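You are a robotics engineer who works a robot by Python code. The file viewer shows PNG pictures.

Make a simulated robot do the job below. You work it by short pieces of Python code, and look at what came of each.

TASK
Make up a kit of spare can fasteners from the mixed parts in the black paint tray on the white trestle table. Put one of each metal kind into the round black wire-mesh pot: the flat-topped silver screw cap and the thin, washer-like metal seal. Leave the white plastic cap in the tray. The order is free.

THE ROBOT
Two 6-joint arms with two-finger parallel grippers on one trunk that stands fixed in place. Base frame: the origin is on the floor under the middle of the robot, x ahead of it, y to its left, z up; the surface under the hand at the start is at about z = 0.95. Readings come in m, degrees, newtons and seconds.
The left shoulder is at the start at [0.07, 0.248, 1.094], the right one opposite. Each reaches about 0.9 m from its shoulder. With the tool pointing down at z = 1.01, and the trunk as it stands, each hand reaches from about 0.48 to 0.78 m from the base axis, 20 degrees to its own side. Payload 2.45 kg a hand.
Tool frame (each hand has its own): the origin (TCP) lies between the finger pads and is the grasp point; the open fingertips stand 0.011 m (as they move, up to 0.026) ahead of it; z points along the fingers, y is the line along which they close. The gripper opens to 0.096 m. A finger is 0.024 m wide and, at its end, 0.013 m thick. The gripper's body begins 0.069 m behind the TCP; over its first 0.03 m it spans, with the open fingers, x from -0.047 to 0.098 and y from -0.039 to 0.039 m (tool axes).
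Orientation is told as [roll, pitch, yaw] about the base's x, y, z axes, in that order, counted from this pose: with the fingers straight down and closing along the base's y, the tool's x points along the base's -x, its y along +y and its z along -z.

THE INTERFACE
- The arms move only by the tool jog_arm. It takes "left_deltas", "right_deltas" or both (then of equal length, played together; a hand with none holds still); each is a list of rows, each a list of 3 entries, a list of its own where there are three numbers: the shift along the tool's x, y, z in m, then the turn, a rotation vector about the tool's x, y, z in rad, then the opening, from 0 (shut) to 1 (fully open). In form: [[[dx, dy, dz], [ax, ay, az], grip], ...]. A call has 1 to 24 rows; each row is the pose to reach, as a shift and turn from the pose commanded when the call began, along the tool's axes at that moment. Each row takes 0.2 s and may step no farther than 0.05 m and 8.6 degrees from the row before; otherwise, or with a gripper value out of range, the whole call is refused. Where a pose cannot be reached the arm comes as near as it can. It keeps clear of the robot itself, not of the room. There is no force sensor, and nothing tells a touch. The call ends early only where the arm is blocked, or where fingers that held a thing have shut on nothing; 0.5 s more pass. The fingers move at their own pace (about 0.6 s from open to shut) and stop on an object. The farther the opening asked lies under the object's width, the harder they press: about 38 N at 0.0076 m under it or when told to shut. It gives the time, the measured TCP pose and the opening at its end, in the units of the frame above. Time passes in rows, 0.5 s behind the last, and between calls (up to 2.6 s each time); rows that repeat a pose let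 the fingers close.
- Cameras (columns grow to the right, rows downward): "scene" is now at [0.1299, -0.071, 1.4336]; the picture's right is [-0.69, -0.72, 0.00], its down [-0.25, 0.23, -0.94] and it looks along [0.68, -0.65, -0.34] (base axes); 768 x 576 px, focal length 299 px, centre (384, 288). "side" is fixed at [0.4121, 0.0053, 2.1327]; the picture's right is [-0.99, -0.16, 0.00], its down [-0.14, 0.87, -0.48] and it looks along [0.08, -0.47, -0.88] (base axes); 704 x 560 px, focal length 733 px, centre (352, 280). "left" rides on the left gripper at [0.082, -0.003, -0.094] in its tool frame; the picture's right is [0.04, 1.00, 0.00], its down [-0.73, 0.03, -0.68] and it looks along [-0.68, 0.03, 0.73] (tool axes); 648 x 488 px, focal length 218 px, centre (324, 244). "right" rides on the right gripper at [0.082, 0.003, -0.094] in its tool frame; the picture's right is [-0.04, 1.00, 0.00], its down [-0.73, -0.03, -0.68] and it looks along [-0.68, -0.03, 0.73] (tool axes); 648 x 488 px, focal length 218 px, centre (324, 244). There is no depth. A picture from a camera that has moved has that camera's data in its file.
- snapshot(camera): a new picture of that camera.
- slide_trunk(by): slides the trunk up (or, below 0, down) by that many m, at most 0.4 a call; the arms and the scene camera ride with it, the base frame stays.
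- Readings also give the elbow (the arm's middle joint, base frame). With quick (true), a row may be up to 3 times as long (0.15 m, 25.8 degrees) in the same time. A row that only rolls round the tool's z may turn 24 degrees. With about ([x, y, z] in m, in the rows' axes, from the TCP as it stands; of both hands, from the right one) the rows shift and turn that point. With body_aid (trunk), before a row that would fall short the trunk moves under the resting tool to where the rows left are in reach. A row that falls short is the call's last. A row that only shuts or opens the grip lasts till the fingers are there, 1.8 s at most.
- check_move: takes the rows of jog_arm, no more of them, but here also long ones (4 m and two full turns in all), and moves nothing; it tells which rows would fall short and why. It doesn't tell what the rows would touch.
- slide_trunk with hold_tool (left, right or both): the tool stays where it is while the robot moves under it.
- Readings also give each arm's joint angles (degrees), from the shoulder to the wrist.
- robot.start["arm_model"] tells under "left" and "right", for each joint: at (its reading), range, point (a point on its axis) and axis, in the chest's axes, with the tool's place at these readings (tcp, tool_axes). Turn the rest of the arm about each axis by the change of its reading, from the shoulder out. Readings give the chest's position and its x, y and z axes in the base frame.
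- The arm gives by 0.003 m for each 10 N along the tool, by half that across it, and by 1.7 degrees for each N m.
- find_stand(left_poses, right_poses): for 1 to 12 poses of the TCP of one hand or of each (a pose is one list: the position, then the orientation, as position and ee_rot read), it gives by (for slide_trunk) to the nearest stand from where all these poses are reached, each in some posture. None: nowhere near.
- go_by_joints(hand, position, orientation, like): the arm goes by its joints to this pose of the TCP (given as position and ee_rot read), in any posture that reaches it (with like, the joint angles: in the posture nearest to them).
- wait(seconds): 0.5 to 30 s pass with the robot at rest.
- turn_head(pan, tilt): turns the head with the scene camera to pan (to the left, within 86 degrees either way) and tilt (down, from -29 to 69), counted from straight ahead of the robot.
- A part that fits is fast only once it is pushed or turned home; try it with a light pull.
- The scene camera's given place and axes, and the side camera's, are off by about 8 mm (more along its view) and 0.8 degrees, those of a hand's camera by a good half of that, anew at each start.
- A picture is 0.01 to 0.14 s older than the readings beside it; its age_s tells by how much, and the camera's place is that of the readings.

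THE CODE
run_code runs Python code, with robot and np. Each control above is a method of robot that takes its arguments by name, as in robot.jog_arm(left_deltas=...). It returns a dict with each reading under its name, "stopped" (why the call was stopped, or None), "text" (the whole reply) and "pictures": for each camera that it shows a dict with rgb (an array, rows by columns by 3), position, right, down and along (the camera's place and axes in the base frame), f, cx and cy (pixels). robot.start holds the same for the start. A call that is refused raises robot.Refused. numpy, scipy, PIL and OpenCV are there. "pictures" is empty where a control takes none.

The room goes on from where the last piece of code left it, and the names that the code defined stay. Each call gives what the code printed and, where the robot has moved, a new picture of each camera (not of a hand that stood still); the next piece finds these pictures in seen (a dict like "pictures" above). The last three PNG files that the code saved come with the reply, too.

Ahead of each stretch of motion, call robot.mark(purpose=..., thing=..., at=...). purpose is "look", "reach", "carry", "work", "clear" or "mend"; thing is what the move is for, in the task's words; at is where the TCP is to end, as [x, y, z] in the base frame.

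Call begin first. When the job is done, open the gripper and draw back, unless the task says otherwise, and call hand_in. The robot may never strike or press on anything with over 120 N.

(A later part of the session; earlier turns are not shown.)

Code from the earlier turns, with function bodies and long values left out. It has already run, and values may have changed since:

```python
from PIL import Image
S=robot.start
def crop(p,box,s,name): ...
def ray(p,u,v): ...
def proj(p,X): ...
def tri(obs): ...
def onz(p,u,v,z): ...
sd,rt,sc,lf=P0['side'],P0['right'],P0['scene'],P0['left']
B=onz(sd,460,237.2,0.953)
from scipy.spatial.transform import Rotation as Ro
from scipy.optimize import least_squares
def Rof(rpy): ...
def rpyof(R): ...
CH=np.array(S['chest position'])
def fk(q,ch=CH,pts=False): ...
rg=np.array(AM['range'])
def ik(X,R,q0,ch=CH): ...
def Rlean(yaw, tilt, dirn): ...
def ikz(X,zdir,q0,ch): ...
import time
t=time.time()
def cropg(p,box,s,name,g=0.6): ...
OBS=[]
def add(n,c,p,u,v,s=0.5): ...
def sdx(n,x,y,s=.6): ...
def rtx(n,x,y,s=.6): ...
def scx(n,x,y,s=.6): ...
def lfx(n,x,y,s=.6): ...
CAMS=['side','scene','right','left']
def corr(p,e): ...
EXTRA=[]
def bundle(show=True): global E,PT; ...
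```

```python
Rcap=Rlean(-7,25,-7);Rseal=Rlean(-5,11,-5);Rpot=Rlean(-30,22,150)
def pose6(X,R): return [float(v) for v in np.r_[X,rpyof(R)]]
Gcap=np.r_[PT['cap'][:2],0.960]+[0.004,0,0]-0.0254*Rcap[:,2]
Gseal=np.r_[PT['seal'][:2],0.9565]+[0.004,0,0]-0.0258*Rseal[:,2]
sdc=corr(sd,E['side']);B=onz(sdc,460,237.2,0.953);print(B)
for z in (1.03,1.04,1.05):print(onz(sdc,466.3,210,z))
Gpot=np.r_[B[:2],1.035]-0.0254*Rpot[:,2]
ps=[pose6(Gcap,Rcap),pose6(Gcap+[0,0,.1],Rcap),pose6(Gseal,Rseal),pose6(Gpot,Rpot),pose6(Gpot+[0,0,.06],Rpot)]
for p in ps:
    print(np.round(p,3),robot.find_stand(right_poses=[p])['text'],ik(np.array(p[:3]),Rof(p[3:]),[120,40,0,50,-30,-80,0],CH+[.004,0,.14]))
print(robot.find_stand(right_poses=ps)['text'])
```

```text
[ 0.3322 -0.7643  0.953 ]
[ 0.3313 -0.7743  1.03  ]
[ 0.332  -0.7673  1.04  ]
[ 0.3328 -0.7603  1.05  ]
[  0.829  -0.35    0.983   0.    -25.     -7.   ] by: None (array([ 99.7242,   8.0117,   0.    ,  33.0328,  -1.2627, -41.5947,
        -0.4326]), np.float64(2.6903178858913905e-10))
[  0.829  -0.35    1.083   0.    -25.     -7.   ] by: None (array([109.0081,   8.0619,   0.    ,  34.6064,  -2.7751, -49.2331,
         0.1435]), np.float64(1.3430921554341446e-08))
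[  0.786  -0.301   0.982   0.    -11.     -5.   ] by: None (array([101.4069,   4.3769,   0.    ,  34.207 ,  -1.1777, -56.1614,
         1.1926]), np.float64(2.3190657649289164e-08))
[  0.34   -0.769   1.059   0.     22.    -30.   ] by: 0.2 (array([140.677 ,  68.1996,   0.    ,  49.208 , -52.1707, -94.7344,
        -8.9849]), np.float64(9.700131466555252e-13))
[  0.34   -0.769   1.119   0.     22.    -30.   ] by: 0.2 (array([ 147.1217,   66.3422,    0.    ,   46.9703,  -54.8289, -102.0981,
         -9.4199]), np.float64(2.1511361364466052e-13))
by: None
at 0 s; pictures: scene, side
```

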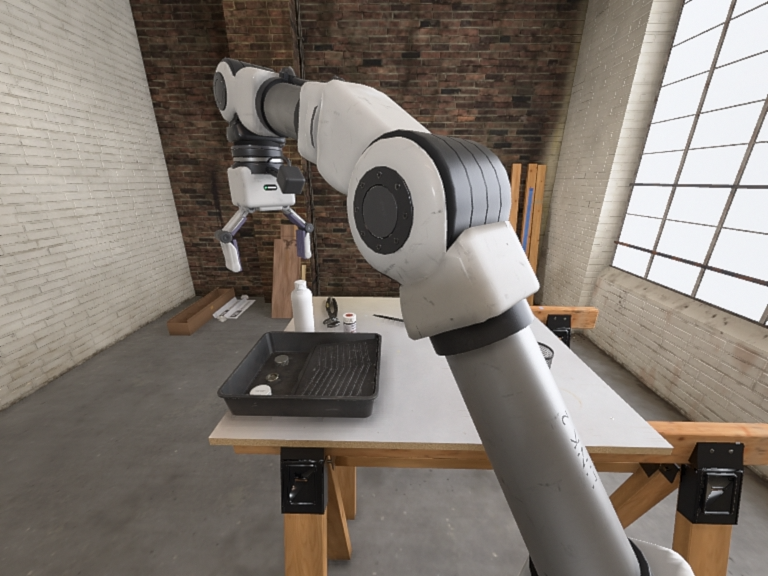

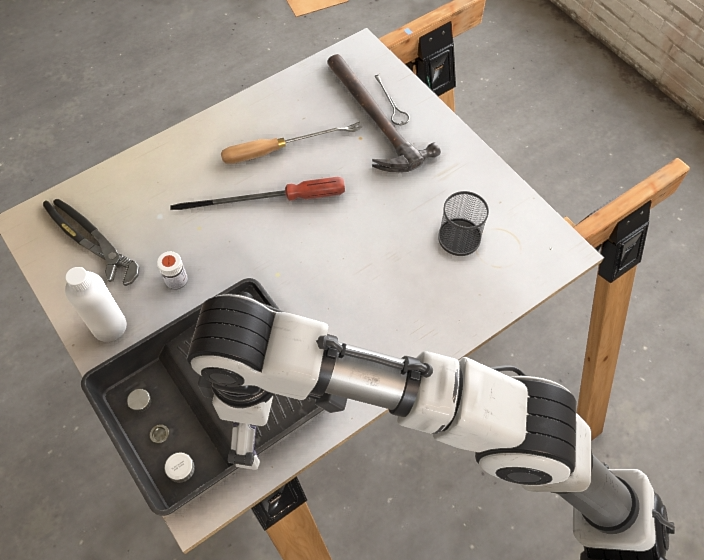

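```python
st=dict(S)
def cur(): return np.array(st['right_position']),Rof(st['right_ee_rot'])
def rows_of(path,base=None):
    X0,Rr=base or cur()
    return [[[float(v) for v in Rr.T@(X-X0)],[float(v) for v in Ro.from_matrix(Rr.T@R).as_rotvec()],float(np.clip(g/0.096,0,1))] for X,R,g in path]
for nm,yw,tls in (('cap',-7,(22,25,28,31,34,38)),('seal',-5,(8,11,14,17,20,24))):
  for tl in tls:
    R=Rlean(yw,tl,yw);G=np.r_[PT[nm][:2],0.960]+[0.004,0,0]-0.0254*R[:,2]
    print(nm,tl,robot.find_stand(right_poses=[pose6(G,R)])['text'],'|',robot.check_move(right_deltas=rows_of([(G,R,.06)]))['text'], ik(G,R,[120,5,0,50,0,-60,0],CH+[.004,0,0])[0].round(0))
```

```text
cap 22 by: None | right hand would fall short: row 1 (row 1: the arm is stretched; short by 0.005 m and 0.0 degrees; the last pose is in reach with the trunk moved by 0.05 m; with body_aid the robot looks for a place from which the rows are in reach) [103.   8.   0.  13.  -2. -68.  -1.]
cap 25 by: None | every row is in reach [111.   8.   0.  32.  -3. -54.   0.]
cap 28 by: None | every row is in reach [115.   8.   0.  40.  -4. -46.   1.]
cap 31 by: None | every row is in reach [117.   8.   0.  47.  -5. -39.   1.]
cap 34 by: 0.0 | every row is in reach [119.   8.   0.  52.  -6. -33.   2.]
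cap 38 by: 0.0 | every row is in reach [121.   9.   0.  58.  -8. -25.   4.]
seal 8 by: None | right hand would fall short: row 1 (row 1: the arm is stretched; short by 0.013 m and 0.0 degrees; the last pose is in reach with the trunk moved by 0.05 m; with body_aid the robot looks for a place from which the rows are in reach) [103.   4.   0.  10.  -1. -84.   1.]
seal 11 by: None | every row is in reach [112.   4.   0.  30.  -2. -71.   1.]
seal 14 by: None | every row is in reach [116.   4.   0.  39.  -2. -62.   2.]
seal 17 by: 0.1 | every row is in reach [119.   4.   0.  47.  -3. -55.   2.]
seal 20 by: 0.0 | every row is in reach [121.   5.   0.  53.  -3. -49.   3.]
seal 24 by: 0.0 | every row is in reach [124.   5.   0.  59.  -4. -41.   3.]
at 0 s; pictures: scene, side
```

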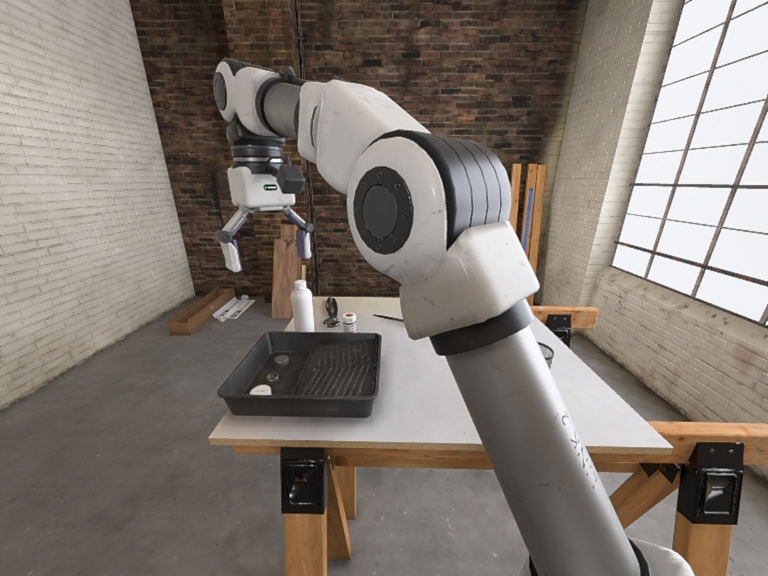

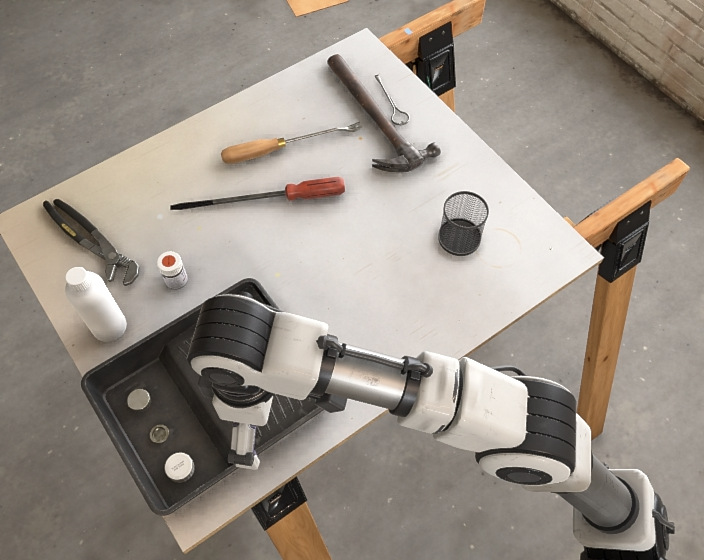

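```python
from scipy.spatial.transform import Slerp
def show(r): print({k:r[k] for k in ('time','stopped','right_position','right_ee_rot','right_finger_gap','right_joint angles','chest position') if k in r})
def line(X1,R1,g0,g1,n,base=None,ease=True):
    X0,Ra=base or cur();sl=Slerp([0,1],Ro.from_matrix([Ra,R1]));out=[]
    for i in range(1,n+1):
        t=i/n;s=(0.5*t+0.5*(3*t*t-2*t**3)) if ease else t
        out.append((X0+(X1-X0)*s,sl(s).as_matrix(),g0+(g1-g0)*min(1,t*1.5)))
    return out
CMD=None
def go(path,base=None):
    global st,CMD
    rows=rows_of(path,base)
    c=robot.check_move(right_deltas=rows)['text']
    if 'every row' not in c: raise RuntimeError(c)
    r=robot.jog_arm(right_deltas=rows);st.update(r);show(r);CMD=(path[-1][0],path[-1][1])
    print('err mm',((cur()[0]-path[-1][0])*1e3).round(1));return r
Rcap=Rlean(-6,24,-6)
Gcap=np.r_[PT['cap'][:2],0.960]+[0.004,0,0]-0.0254*Rcap[:,2]
robot.mark(purpose='reach',thing='flat-topped silver screw cap',at=[float(v) for v in Gcap])
r=robot.slide_trunk(by=0.14,hold_tool='right');st.update(r);show(r)
r=go(line(Gcap+[-0.04,0.012,0.095],Rcap,0.096,0.056,10))
```

```text
{'time': 2.6, 'stopped': None, 'right_position': [0.5638, -0.2469, 1.3233], 'right_ee_rot': [0.0, 0.2, 0.0], 'right_finger_gap': 0.0962, 'right_joint angles': [156.5, 0.0, 0.0, 78.8, 0.0, -77.8, 0.0], 'chest position': [0.0043, -0.0007, 1.2341]}
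{'time': 5.9, 'stopped': None, 'right_position': [0.7902, -0.3383, 1.0801], 'right_ee_rot': [-0.1, -24.0, -5.9], 'right_finger_gap': 0.0559, 'right_joint angles': [118.8, 8.1, 0.0, 55.8, -5.2, -38.6, 1.4], 'chest position': [0.0051, 0.0007, 1.2342]}
err mm [ 0.6 -0.   1.9]
at 6 s; pictures: scene, right, left, side
```

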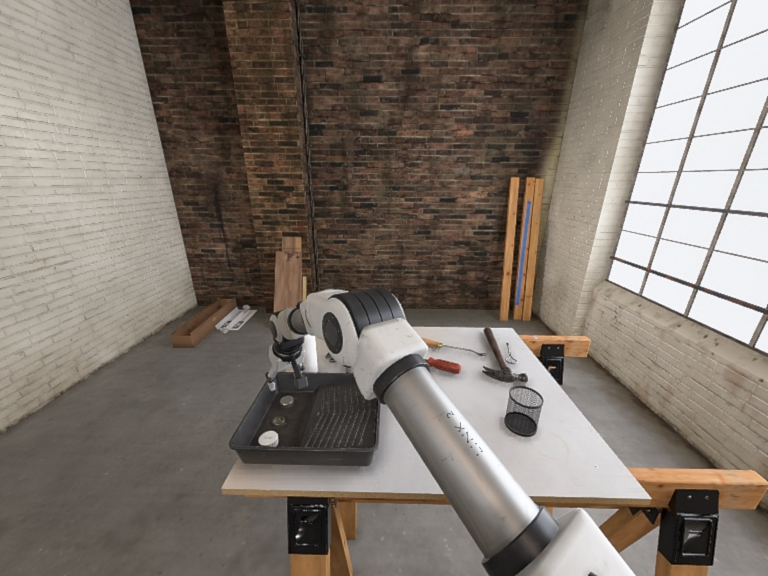

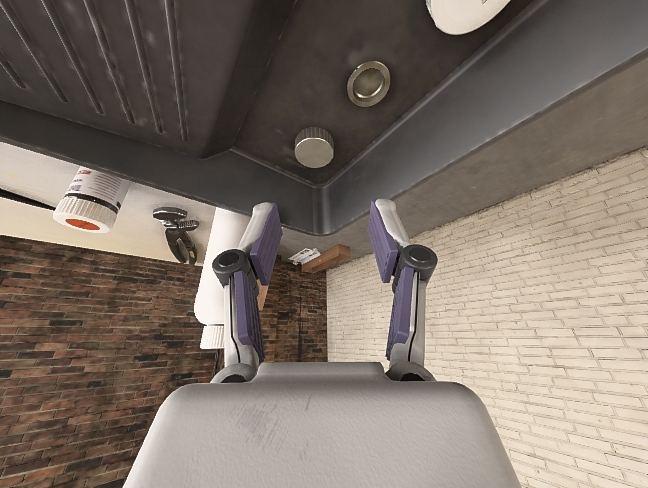

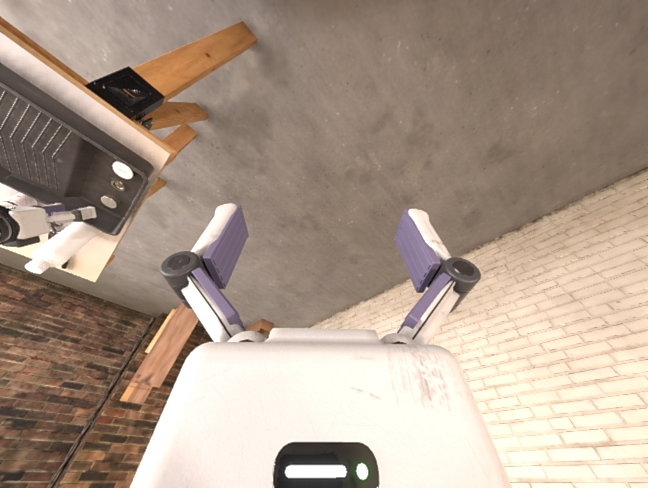

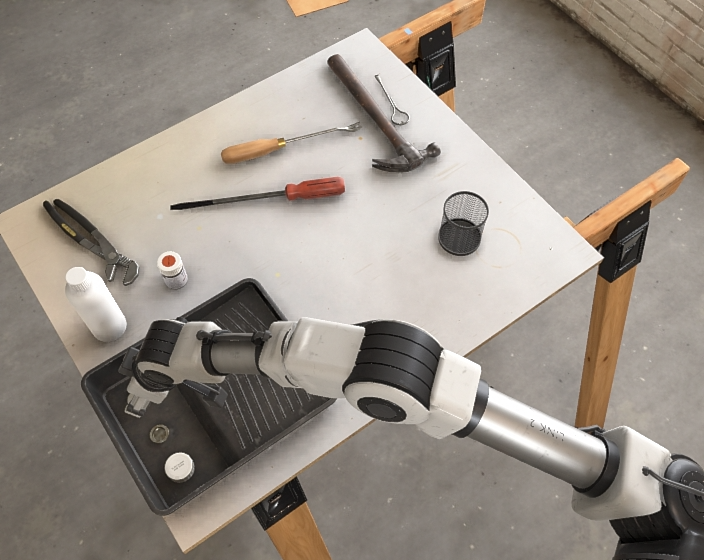

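```python
def avg(c,n=4):
    ps=[robot.snapshot(camera=c) for _ in range(n)]
    p=dict(ps[-1]['pictures'][c]);p['rgb']=np.mean([q['pictures'][c]['rgb'] for q in ps],0);return p,ps[-1]
r1,rr=avg('right');s1,_=avg('scene');d1,_=avg('side');l1=seen['left']
print(rr['text']);print({k:v for k,v in r1.items() if k!='rgb'});print({k:v for k,v in seen['right'].items() if k!='rgb'})
cropg(r1,(280,50,400,200),8,'a.png',.7)
cropg(r1,(190,130,450,310),5,'b.png',.7)
cropg(s1,(485,370,565,450),12,'c.png',.8)
```

```text
taken
{'position': array([ 0.6782, -0.3247,  1.1307]), 'right': array([0.1403, 0.99  , 0.0135]), 'down': array([ 0.3899, -0.0678,  0.9184]), 'along': array([ 0.9101, -0.1236, -0.3956]), 'f': 217.5, 'cx': 324.0, 'cy': 244.0, 'age_s': 0.019}
{'position': array([ 0.6782, -0.3247,  1.1307]), 'right': array([0.1403, 0.99  , 0.0135]), 'down': array([ 0.3899, -0.0678,  0.9184]), 'along': array([ 0.9101, -0.1236, -0.3956]), 'f': 217.5, 'cx': 324.0, 'cy': 244.0, 'age_s': 0.019}
at 6 s; pictures: a.png, b.png, c.png
```

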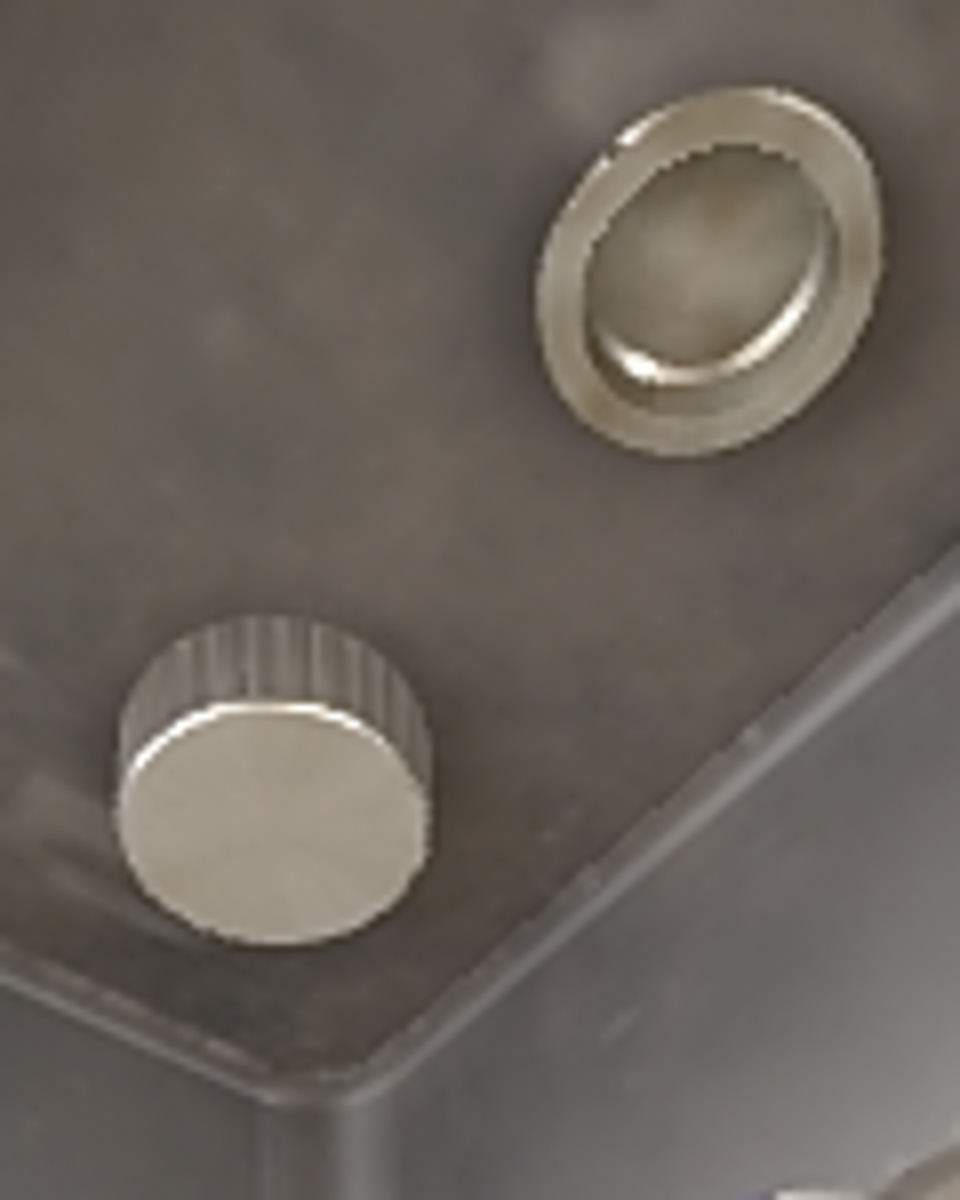

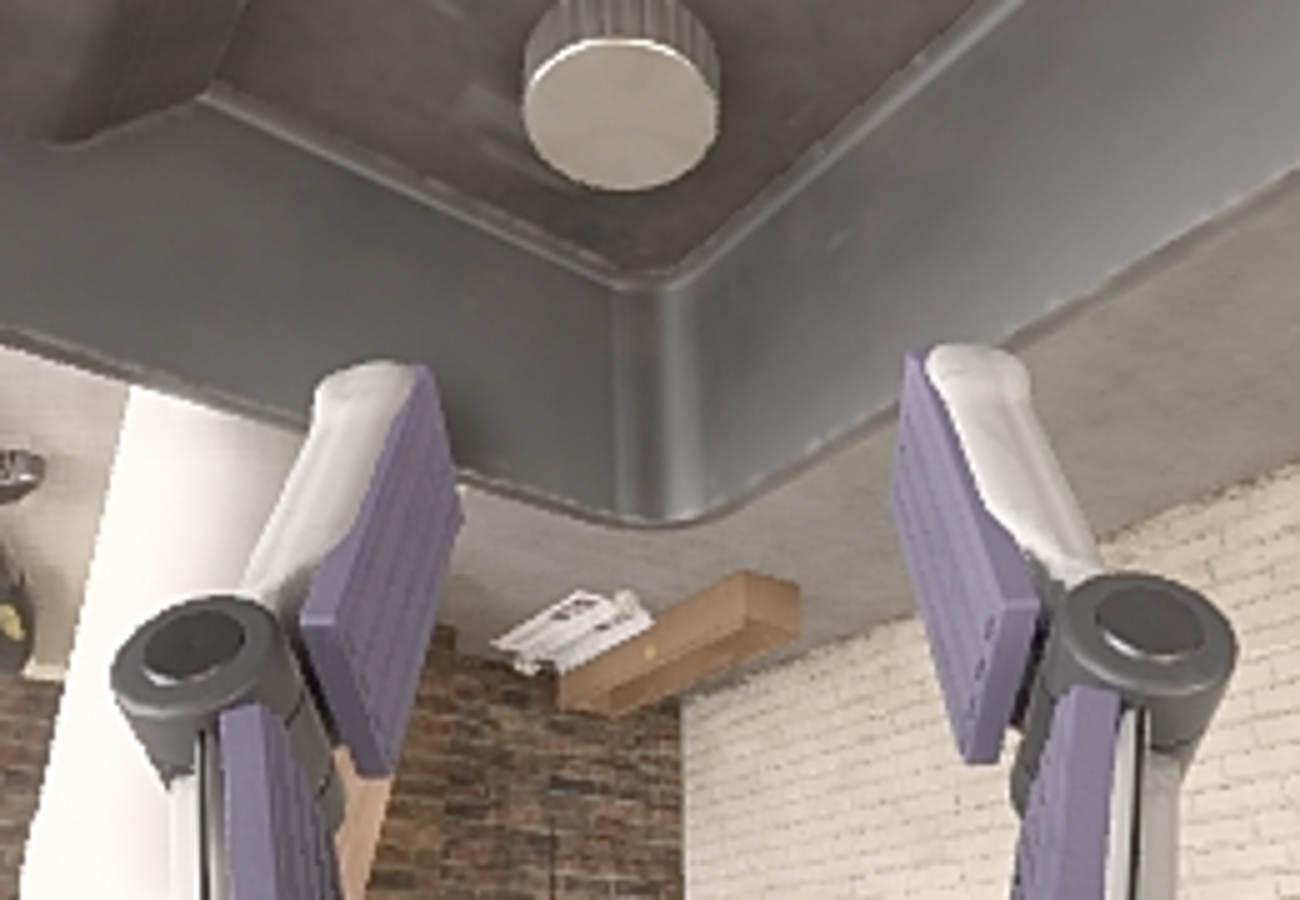

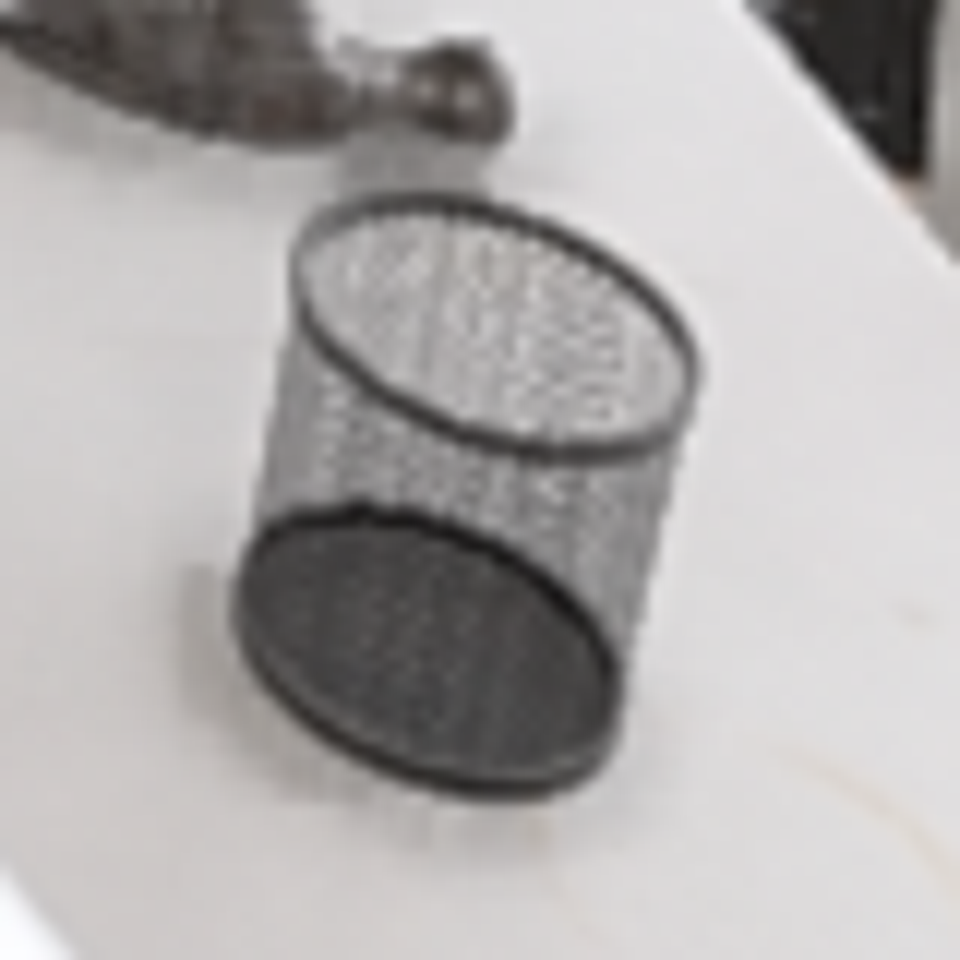

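```python
def circ(p,pts,z):
    Q=np.array([onz(p,u,v,z)[:2] for u,v in pts])
    A=np.c_[2*Q,np.ones(len(Q))];s=np.linalg.lstsq(A,(Q**2).sum(1),rcond=None)[0]
    r=np.sqrt(s[2]+s[:2]@s[:2]);return np.r_[s[:2],z],2*r,np.std(np.linalg.norm(Q-s[:2],axis=1))
def cp(box,s,pts): return [(box[0]+x/s,box[1]+y/s) for x,y in pts]
r1c=corr(r1,E['right'])
cap1=cp((280,50),8,[(117,820),(432,820),(275,946),(275,701),(160,737),(388,737),(162,908),(388,908)])
seal1=cp((280,50),8,[(536,305),(884,235),(748,86),(678,458),(620,140),(800,400),(575,413),(845,125)])
for n,pts in (('cap',cap1),('seal',seal1)):
    c,d,e=circ(r1c,pts,PT[n][2]);print(n,c,d,e);add(n,'right',r1,*proj(r1c,c),.3)
add('fc','right',r1,190+645/5,130+285/5,1.5);add('f2','right',r1,190+203/5,130+96/5,1.5);add('r1','right',r1,190+60/5,130+146/5,2)
add('pill','right',r1,82.5,224.5,1)
add('potrim','scene',s1,485+496/12,370+327/12,.4);add('potrim','side',sd,466.3,210,.4)
add('potbase','scene',s1,485+428/12,370+652/12,.4);add('potbase','side',sd,460,237.2,.4)
add('tc','scene',s1,222,487.5,1);add('tc2','scene',s1,651,498.5,1);add('tc2','scene',sc,672,447,1);add('tc2','side',sd,603.5,258,1)
add('tc3','scene',s1,512,328,1);add('tc3','side',sd,366,28,1)
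EXTRA.append(lambda e,pt:(pt['potrim'][:2]-pt['potbase'][:2])/0.001)
EXTRA.append(lambda e,pt:np.array([pt['tc'][2]-pt['tc2'][2],pt['tc'][2]-pt['tc3'][2],pt['tc'][2]+.003-pt['potbase'][2],pt['tc'][2]+.001-pt['sdtip'][2],pt['fc'][2]-pt['f2'][2]])/0.002)
X1,R1=cur()
def intool(p,X,R):
    q=dict(p);q.update(position=R.T@(p['position']-X),right=R.T@p['right'],down=R.T@p['down'],along=R.T@p['along']);return q
ct=intool(r1,X1,R1);print({k:v for k,v in ct.items() if k!='rgb'})
Lp=cp((190,130),5,[(430,366),(466,515),(331,621),(386,778)]);Rp=cp((190,130),5,[(905,355),(889,503),(1005,603),(968,764)])
def ony(p,u,v,y):
    o,d=ray(p,u,v);return o+d*(y-o[1])/d[1]
def padres(e,pt):
    c=corr(ct,e['right']);out=[]
    for a,b in zip(Lp,Rp):
        o,d1=ray(c,*a);_,d2=ray(c,*b)
        t=0.0559/(d2[1]/d2[2]-d1[1]/d1[2]);A=o+d1/d1[2]*t;Bq=o+d2/d2[2]*t
        out.append((A,Bq))
    return out
EXTRA.append(lambda e,pt:np.concatenate([[(a[1]+b[1])/2/0.0004,(a[0]-b[0])/0.0005] for a,b in padres(e,pt)]))
bundle()
for a,b in padres(E,PT):print(a,b)
```

```text
cap [ 0.8345 -0.3533  0.9664] 0.03761793345924094 0.00017367145109156216
seal [ 0.7844 -0.3039  0.9586] 0.03137593510224077 0.0002835868447166145
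{'position': array([ 0.0825,  0.0019, -0.0921]), 'right': array([-0.04  ,  0.9992,  0.0013]), 'down': array([-0.7342, -0.0285, -0.6784]), 'along': array([-0.6777, -0.0281,  0.7348]), 'f': 217.5, 'cx': 324.0, 'cy': 244.0, 'age_s': 0.019}
side [ 0.1 -1.9 -4.1] [ 0.43 -0.08  0.06]
scene [-1.1  2.5 -2.4] [-0.02  0.05  0.13]
right [ 1.8 -1.7  4.1] [ 0.28 -0.25 -0.07]
left [-0.6  0.5 -2.1] [-0.03 -0.15 -0.02]
blob [ 0.7108 -0.3825  0.9794] [4.  2.1 4.4] res [0.1, 0.2]
cap [ 0.8349 -0.3531  0.9656] [3.2 0.6 2.7] res [0.1, 0.2, 0.2, 0.2, 0.1]
f2 [ 0.8272 -0.4353  0.954 ] [3.4 1.9 3.4] res [0.6, 0.7, 0.6, 1.0]
fc [ 0.8987 -0.3568  0.9541] [3.9 1.5 3.5] res [0.2, 0.7, 0.8, 1.9]
pill [ 0.8402 -0.595   1.0179] [2.9 1.9 2.8] res [0.3, 0.1, 0.4, 0.4]
potbase [ 0.33   -0.7703  0.9501] [3.3 3.7 3.5] res [0.1, 0.2]
potrim [ 0.33   -0.7706  1.0403] [3.2 3.8 3.4] res [0.2, 0.2]
r1 [ 0.8138 -0.4522  0.9774] [3.9 2.6 4.8] res [0.3, 0.7, 0.3, 0.2]
rib9 [ 0.6152 -0.4863  0.9928] [3.5 3.5 5.5] res [0.0, 0.0]
sdtip [ 0.8971 -0.7488  0.9485] [4.2 3.4 3.5] res [0.6, 0.4, 0.6]
seal [ 0.7856 -0.3036  0.9574] [2.9 0.6 2.7] res [0.2, 0.2, 0.1, 0.2, 0.1]
tc [ 0.699  -0.132   0.9478] [3.  1.2 3. ] res [0.7, 0.3, 0.2, 0.5, 0.2]
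tc2 [ 0.059  -0.7683  0.9481] [4.1 4.9 3.5] res [0.3, 0.5, 0.3]
tc3 [ 0.5937 -1.3036  0.9478] [4.6 7.4 3.6] res [0.3, 0.2]
white [ 0.7365 -0.2535  0.9696] [3.3 1.1 5. ] res [0.1, 0.1]
[ 0.0132 -0.0282  0.0231] [0.0125 0.0277 0.0231]
[-0.01   -0.0279  0.0235] [-0.0101  0.028   0.0235]
[ 0.0176 -0.0278 -0.0238] [ 0.0176  0.0281 -0.0238]
[-0.0039 -0.0278 -0.0239] [-0.0036  0.0281 -0.0239]
at 6 s; pictures: none, as the robot has not moved
```

```python
r1c=corr(r1,E['right'])
c,d,e=circ(r1c,cap1,PT['cap'][2]);print(c,d)
for h in (0.012,0.013,0.014,0.015):
    u=(r1c['position']-c)[:2];u/=np.linalg.norm(u)
    print(h,(proj(r1c,c+np.r_[u*d/2,-h])-[280,50])*8)
zf=0.9525
def dline(a,b,c):
    a,b,c=a[:2],b[:2],c[:2];t=(b-a)/np.linalg.norm(b-a);return float(t[0]*(c-a)[1]-t[1]*(c-a)[0]),np.degrees(np.arctan2(t[1],t[0]))
wl=[onz(r1c,*p,zf) for p in cp((280,50),8,[(400,1055),(950,555)])];wf=[onz(r1c,*p,zf) for p in cp((190,130),5,[(600,265),(215,85)])]
print('wall',dline(*wl,c),dline(*wf,c),dline(*wl,PT['seal']))
LOG=[]
def camtcp(p):
    Mt=np.array([ct['right'],ct['down'],ct['along']]).T;M=np.array([p['right'],p['down'],p['along']]).T
    R=M@Mt.T;return p['position']-R@np.array([0.082,0.003,-0.094])
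print(camtcp(r1),cur()[0],CMD[0],fk(st['right_joint angles'],np.array(st['chest position']))[0])
Rcap=Rlean(-3,24,-3)
Gcap=np.r_[c[:2],zf+0.0065]+[0.003,0,0]-0.0256*Rcap[:,2];print(Gcap)
r=go(line(Gcap+[-0.004,0,0.024],Rcap,0.056,0.052,5,base=CMD),base=CMD)
r2,_=avg('right')
print(camtcp(r2),cur()[0],CMD[0],fk(st['right_joint angles'],np.array(st['chest position']))[0])
cropg(r2,(230,90,440,260),6,'a.png',.7)
```

```text
[ 0.8349 -0.3531  0.9656] 0.037467820749435235
0.012 [276.8857 622.9145]
0.013 [276.9444 616.6714]
0.014 [277.0029 610.4538]
0.015 [277.0612 604.2615]
wall (0.046073127507889645, np.float64(136.3729162053353)) (-0.05088761989046236, np.float64(-135.3744726247927)) (0.04427526916211377, np.float64(136.3729162053353))
[ 0.7904 -0.3395  1.0782] [ 0.7902 -0.3383  1.0801] [ 0.7896 -0.3383  1.0782] [ 0.7859 -0.3381  1.0834]
[ 0.8276 -0.3526  0.9824]
{'time': 8.2, 'stopped': None, 'right_position': [0.8239, -0.3541, 1.0072], 'right_ee_rot': [0.3, -24.2, -3.1], 'right_finger_gap': 0.0522, 'right_joint angles': [103.9, 9.2, 0.0, 36.9, 1.1, -42.5, -7.1], 'chest position': [0.0054, 0.0005, 1.2342]}
err mm [ 0.3 -1.5  0.8]
[ 0.8251 -0.3539  1.0067] [ 0.8239 -0.3541  1.0072] [ 0.8236 -0.3526  1.0064] [ 0.8198 -0.354   1.0115]
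at 8 s; pictures: scene, right, side, a.png
```

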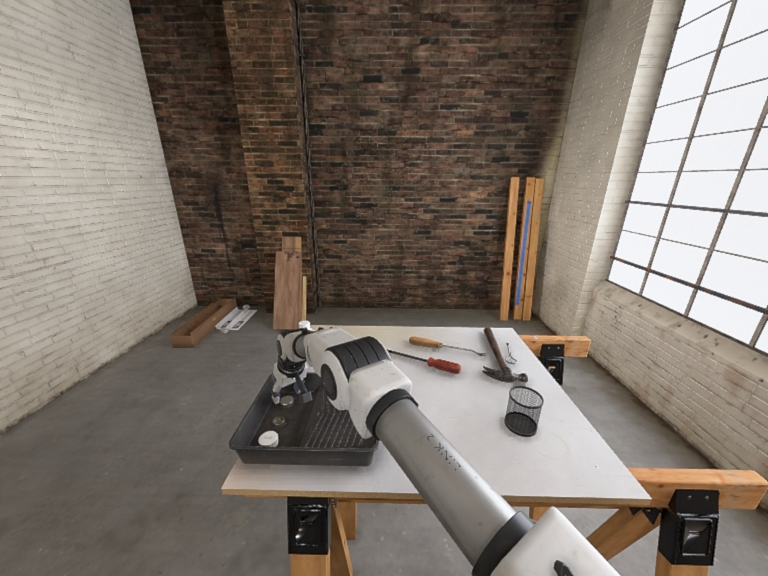

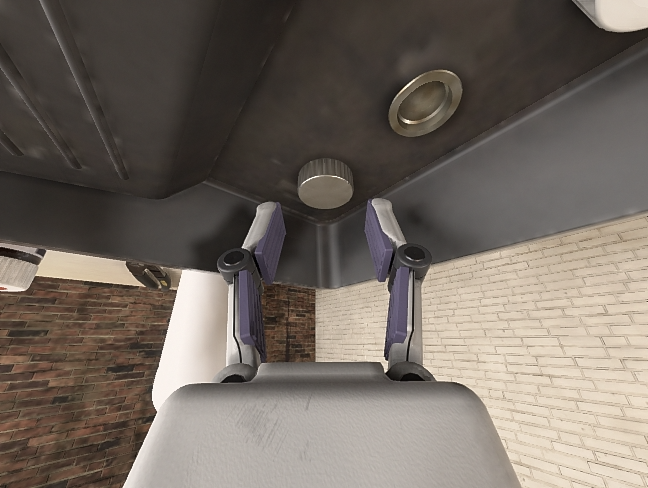

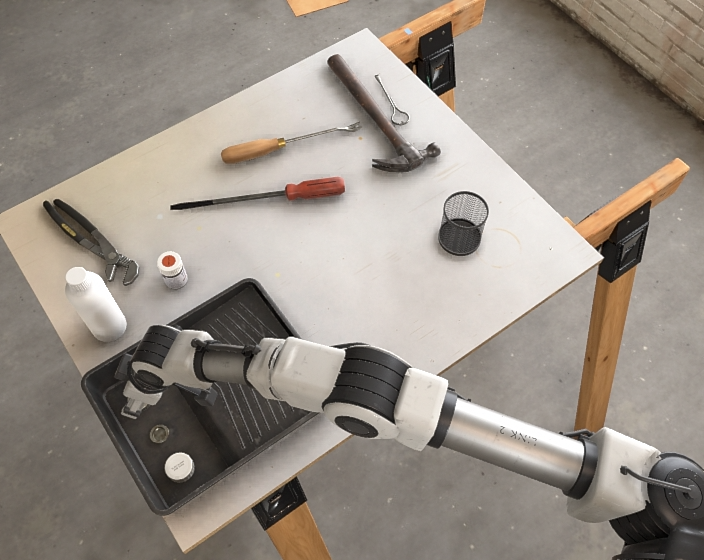

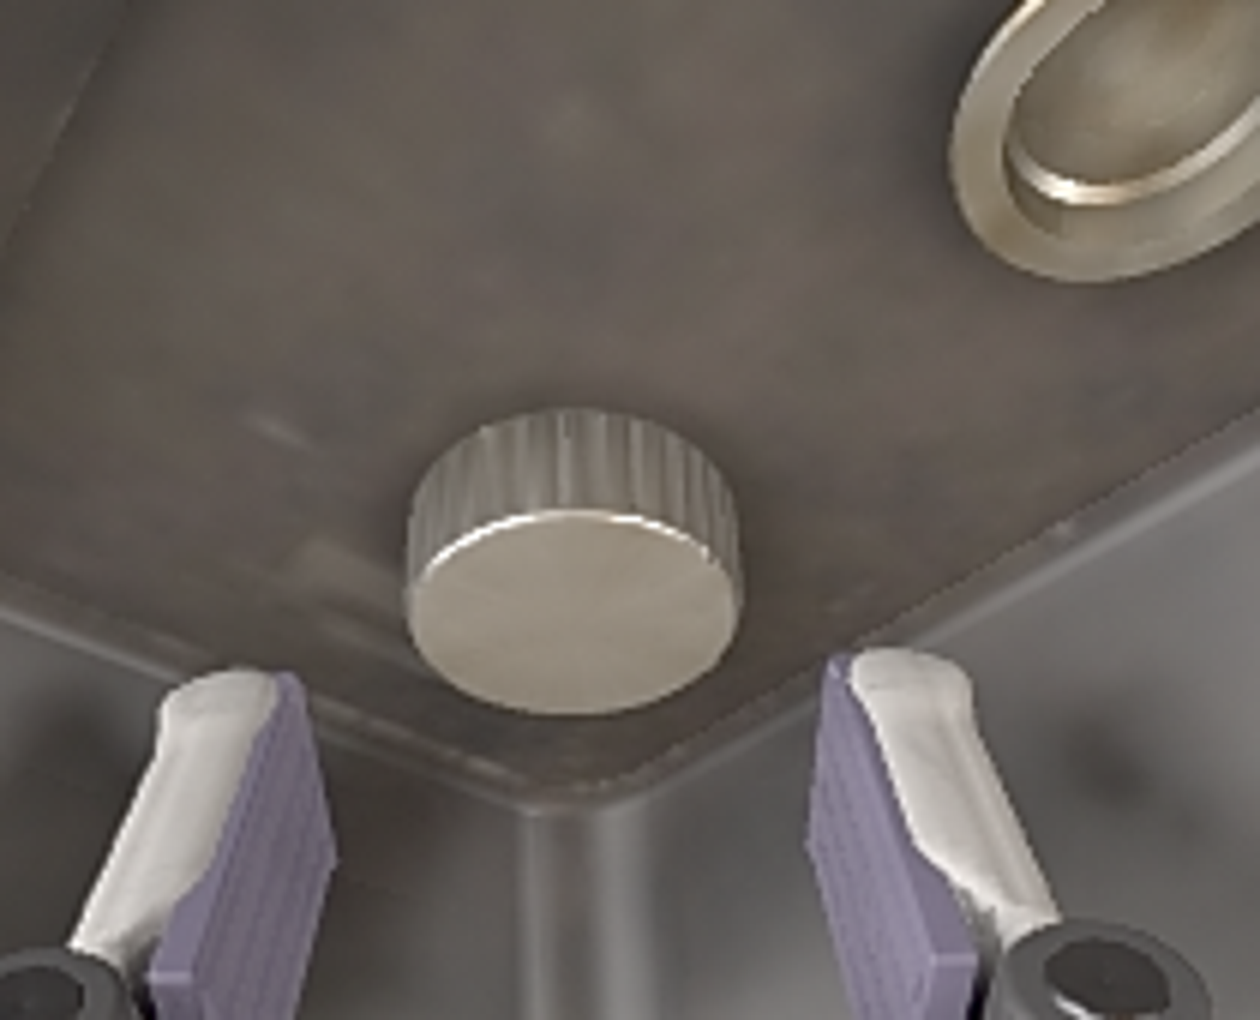

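```python
r2c=corr(r2,E['right'])
cap2=cp((230,90),6,[(406,612),(744,608),(575,716),(572,509),(455,540),(695,538),(456,685),(694,685)])
c,d,e=circ(r2c,cap2,PT['cap'][2]);print(c,d,e);add('cap','right',r2,*proj(r2c,c),.3)
add('spot','right',r2,230+1063/6,90+528/6,.5);add('spot','right',r1,280+752/8,50+737/8,.5)
add('spot2','right',r2,230+575/6,90+120/6,1.5);add('spot2','right',r1,280+228/8,50+335/8,1.5)
add('fc','right',r2,230+570/6,90+810/6,1.5)
bundle()
for p,pts in ((r1,cap1),(r2,cap2)): print(circ(corr(p,E['right']),pts,PT['cap'][2]))
cropg(r2,(375,55,475,150),10,'a.png',.7)
for a,b in padres(E,PT):print(a,b)
```

```text
[ 0.8377 -0.3521  0.9656] 0.03818130840061119 0.00019477983494540862
side [-0.6 -1.5  0.9] [ 0.42 -0.06 -0.03]
scene [-1.   2.   0.2] [-0.07  0.01  0.14]
right [ 1.8 -3.2  4.6] [ 0.16 -0.24  0.01]
left [-1.3  0.5 -3. ] [-0.03 -0.23  0.02]
blob [ 0.7091 -0.3815  0.9814] [3.7 2.  4.4] res [0.1, 0.1]
cap [ 0.8314 -0.3518  0.9688] [2.6 0.4 2.6] res [0.3, 0.3, 0.4, 0.2, 0.6, 0.4]
f2 [ 0.8244 -0.4336  0.9565] [2.9 1.6 3.2] res [0.5, 0.7, 0.4, 0.5]
fc [ 0.8959 -0.3566  0.9564] [3.3 1.1 3.1] res [0.3, 0.9, 1.0, 1.8, 1.1]
pill [ 0.8395 -0.5943  1.017 ] [2.4 1.8 2.9] res [0.5, 0.3, 0.8, 0.7]
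potbase [ 0.3311 -0.7682  0.9521] [2.9 3.7 3.5] res [0.1, 0.1]
potrim [ 0.3311 -0.7685  1.0419] [2.9 3.7 3.4] res [0.2, 0.2]
r1 [ 0.8125 -0.4513  0.9777] [3.5 2.6 4.8] res [0.5, 0.6, 0.6, 0.5]
rib9 [ 0.6141 -0.4843  0.9948] [3.2 3.4 5.5] res [0.0, 0.2]
sdtip [ 0.8947 -0.7459  0.9504] [3.7 3.2 3.5] res [0.7, 0.4, 0.6]
seal [ 0.7839 -0.3038  0.9592] [2.5 0.5 2.8] res [0.2, 0.5, 0.0, 0.3, 0.1]
spot [ 0.8387 -0.2961  0.9549] [2.8 0.8 3. ] res [0.2, 0.3]
spot2 [ 0.7802 -0.3472  0.9614] [6.  0.8 8.9] res [0.2, 0.3]
tc [ 0.6976 -0.1327  0.9497] [2.6 1.1 3. ] res [0.9, 0.5, 0.3, 0.6, 0.5]
tc2 [ 0.0614 -0.7666  0.9499] [3.8 4.9 3.5] res [0.4, 0.5, 0.3]
tc3 [ 0.5938 -1.2981  0.9497] [4.3 7.2 3.6] res [0.3, 0.1]
white [ 0.7342 -0.2533  0.9731] [2.9 1.  4.9] res [0.1, 0.1]
(array([ 0.831 , -0.3522,  0.9688]), np.float64(0.03648710515055601), np.float64(0.00017507221920972746))
(array([ 0.8316, -0.3516,  0.9688]), np.float64(0.03634660304394507), np.float64(0.00020027211190175821))
[ 0.0138 -0.0282  0.0243] [0.013  0.0277 0.0243]
[-0.0094 -0.0279  0.0246] [-0.0096  0.028   0.0246]
[ 0.0182 -0.0278 -0.0226] [ 0.0182  0.0281 -0.0226]
[-0.0032 -0.0279 -0.0228] [-0.003   0.028  -0.0228]
at 8 s; pictures: a.png
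```

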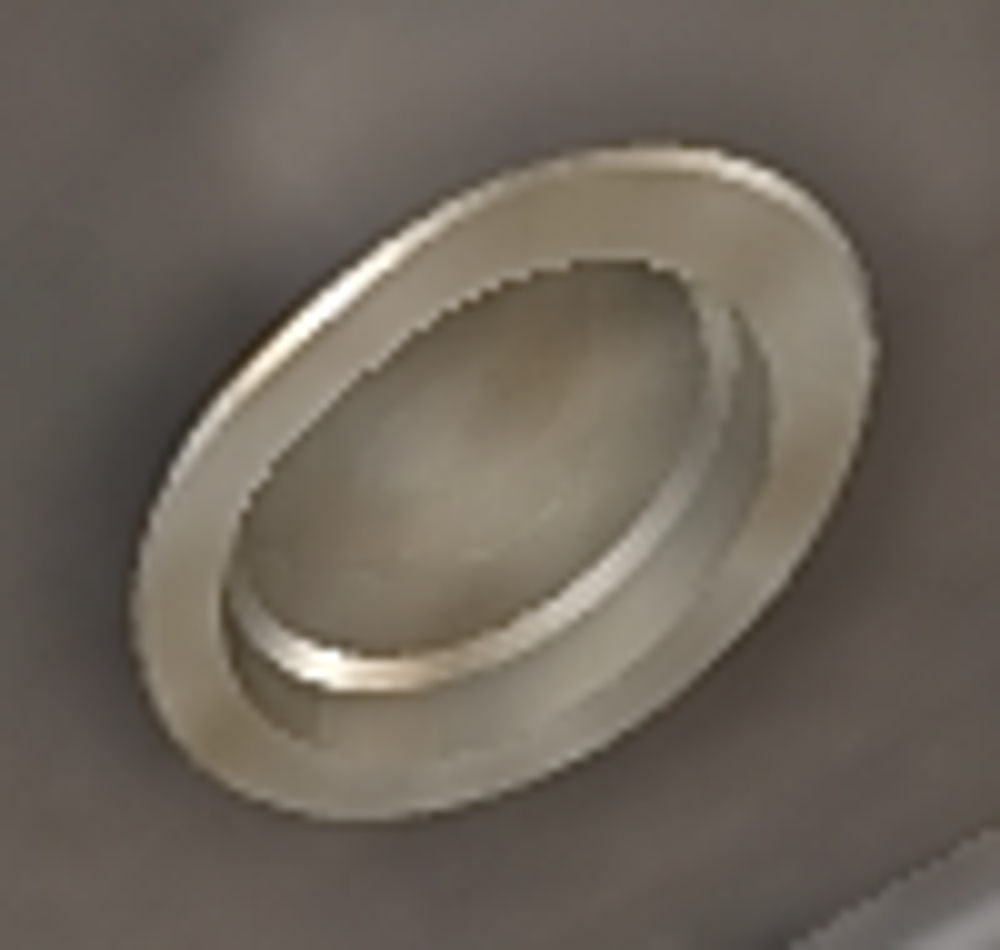

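```python
seal2=cp((375,55),10,[(133,610),(879,355),(660,146),(365,823),(300,305),(700,688),(200,765),(820,213),(480,187),(820,555)])
r2c=corr(r2,E['right']);c,d,e=circ(r2c,seal2,PT['seal'][2]);print(c,d,e);add('seal','right',r2,*proj(r2c,c),.5)
def tipres(e,pt):
    p=padres(e,pt);m=(p[0][0]+p[0][1]+p[1][0]+p[1][1])/4
    return np.array([m[0]/0.0012,(m[2]-0.0235)/0.0015])
EXTRA.append(tipres)
bundle()
for p,pts in ((r1,cap1),(r2,cap2)): print(circ(corr(p,E['right']),pts,PT['cap'][2]))
for p,pts in ((r1,seal1),(r2,seal2)): print(circ(corr(p,E['right']),pts,PT['seal'][2]))
for a,b in padres(E,PT):print(a,b)
r2c=corr(r2,E['right']);c,d,e=circ(r2c,cap2,PT['cap'][2])
for h in (0.012,0.013,0.014):
    u=(r2c['position']-c)[:2];u/=np.linalg.norm(u)
    print(h,(proj(r2c,c+np.r_[u*d/2,-h])-[230,90])*6)
```

```text
[ 0.7858 -0.3029  0.9592] 0.031172173066354746 0.00019697674978585495
side [-1.1 -1.8  2.2] [ 0.42 -0.12  0.02]
scene [-2.1  1.2  2. ] [-0.05 -0.    0.19]
right [ 1.9 -2.4  5.5] [ 0.01 -0.25  0.07]
left [-1.8  1.5 -2.6] [-0.07 -0.22 -0.04]
blob [ 0.7111 -0.3814  0.9824] [3.2 2.  4. ] res [0.0, 0.0]
cap [ 0.833  -0.3519  0.9694] [1.5 0.3 1.6] res [0.4, 0.5, 0.2, 0.1, 0.6, 0.4]
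f2 [ 0.8259 -0.4335  0.9577] [2.  1.6 2.4] res [0.5, 0.9, 0.5, 0.7]
fc [ 0.8975 -0.3568  0.9574] [2.5 1.1 2.2] res [0.3, 1.0, 1.0, 1.8, 1.0]
pill [ 0.8408 -0.5941  1.0179] [1.6 1.8 2. ] res [0.6, 0.3, 0.9, 0.7]
potbase [ 0.3332 -0.7668  0.9535] [2.2 3.6 2.8] res [0.1, 0.2]
potrim [ 0.3332 -0.7671  1.0431] [2.2 3.7 2.8] res [0.2, 0.2]
r1 [ 0.814  -0.4512  0.9787] [3.  2.6 4.3] res [0.5, 0.6, 0.7, 0.5]
rib9 [ 0.616  -0.4837  0.9956] [2.5 3.4 5.2] res [0.1, 0.4]
sdtip [ 0.8959 -0.7452  0.9517] [2.9 3.1 2.8] res [0.7, 0.4, 0.6]
seal [ 0.7853 -0.3038  0.9611] [1.2 0.4 1.5] res [0.3, 0.6, 0.2, 0.0, 0.8, 2.0]
spot [ 0.8405 -0.2961  0.9555] [2.2 0.8 2.1] res [0.1, 0.2]
spot2 [ 0.7822 -0.3473  0.9611] [5.8 0.8 8.5] res [0.1, 0.1]
tc [ 0.6994 -0.133   0.9511] [1.7 1.1 2.2] res [0.9, 0.7, 0.5, 0.6, 0.6]
tc2 [ 0.0642 -0.765   0.9511] [3.1 4.8 2.9] res [0.4, 0.5, 0.2]
tc3 [ 0.5952 -1.2958  0.951 ] [3.9 7.  2.9] res [0.3, 0.2]
white [ 0.7354 -0.2532  0.9755] [2.  1.  4.2] res [0.1, 0.1]
(array([ 0.8327, -0.3523,  0.9694]), np.float64(0.036547617941304227), np.float64(0.00017076852361877664))
(array([ 0.8331, -0.3517,  0.9694]), np.float64(0.03640782824407944), np.float64(0.00021562763106872245))
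(array([ 0.7848, -0.304 ,  0.9611]), np.float64(0.030588059132876766), np.float64(0.00027835202280511695))
(array([ 0.7863, -0.3034,  0.9611]), np.float64(0.03076144659406294), np.float64(0.00020044043280342314))
[ 0.0123 -0.0282  0.0243] [0.0114 0.0277 0.0243]
[-0.0109 -0.0279  0.0246] [-0.0112  0.028   0.0246]
[ 0.0169 -0.0278 -0.0226] [ 0.0167  0.0281 -0.0226]
[-0.0045 -0.0279 -0.0228] [-0.0045  0.028  -0.0228]
0.012 [569.7511 412.5911]
0.013 [569.5294 404.8493]
0.014 [569.309  397.1541]
at 8 s; pictures: none, as the robot has not moved
```

```python
OFF=np.array([0.0008,-0.0012,0.0004]) # true minus commanded
Gcap=np.array([0.833+0.003,-0.3518,0.963])-0.0256*Rcap[:,2];print(Gcap)
robot.mark(purpose='reach',thing='flat-topped silver screw cap',at=[float(v) for v in Gcap])
path=line(Gcap-OFF,Rcap,0.052,0.052,4,base=CMD)+[(Gcap-OFF,Rcap,0.029)]*2
r=go(path,base=CMD)
r3,_=avg('right')
print(camtcp(r3),cur()[0],CMD[0],fk(st['right_joint angles'],np.array(st['chest position']))[0])
cropg(r3,(250,160,410,290),7,'a.png',.7)
```

```text
[ 0.8256 -0.3513  0.9864]
{'time': 10.1, 'stopped': None, 'right_position': [0.8238, -0.3518, 0.9889], 'right_ee_rot': [0.3, -24.3, -3.0], 'right_finger_gap': 0.0367, 'right_joint angles': [101.4, 8.8, 0.0, 35.0, 1.5, -41.9, -7.1], 'chest position': [0.0052, 0.0007, 1.2342]}
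err mm [-1.  -1.7  2.9]
[ 0.8254 -0.351   0.9876] [ 0.8238 -0.3518  0.9889] [ 0.8248 -0.3501  0.986 ] [ 0.8215 -0.3503  0.9926]
at 10 s; pictures: scene, right, side, a.png
```

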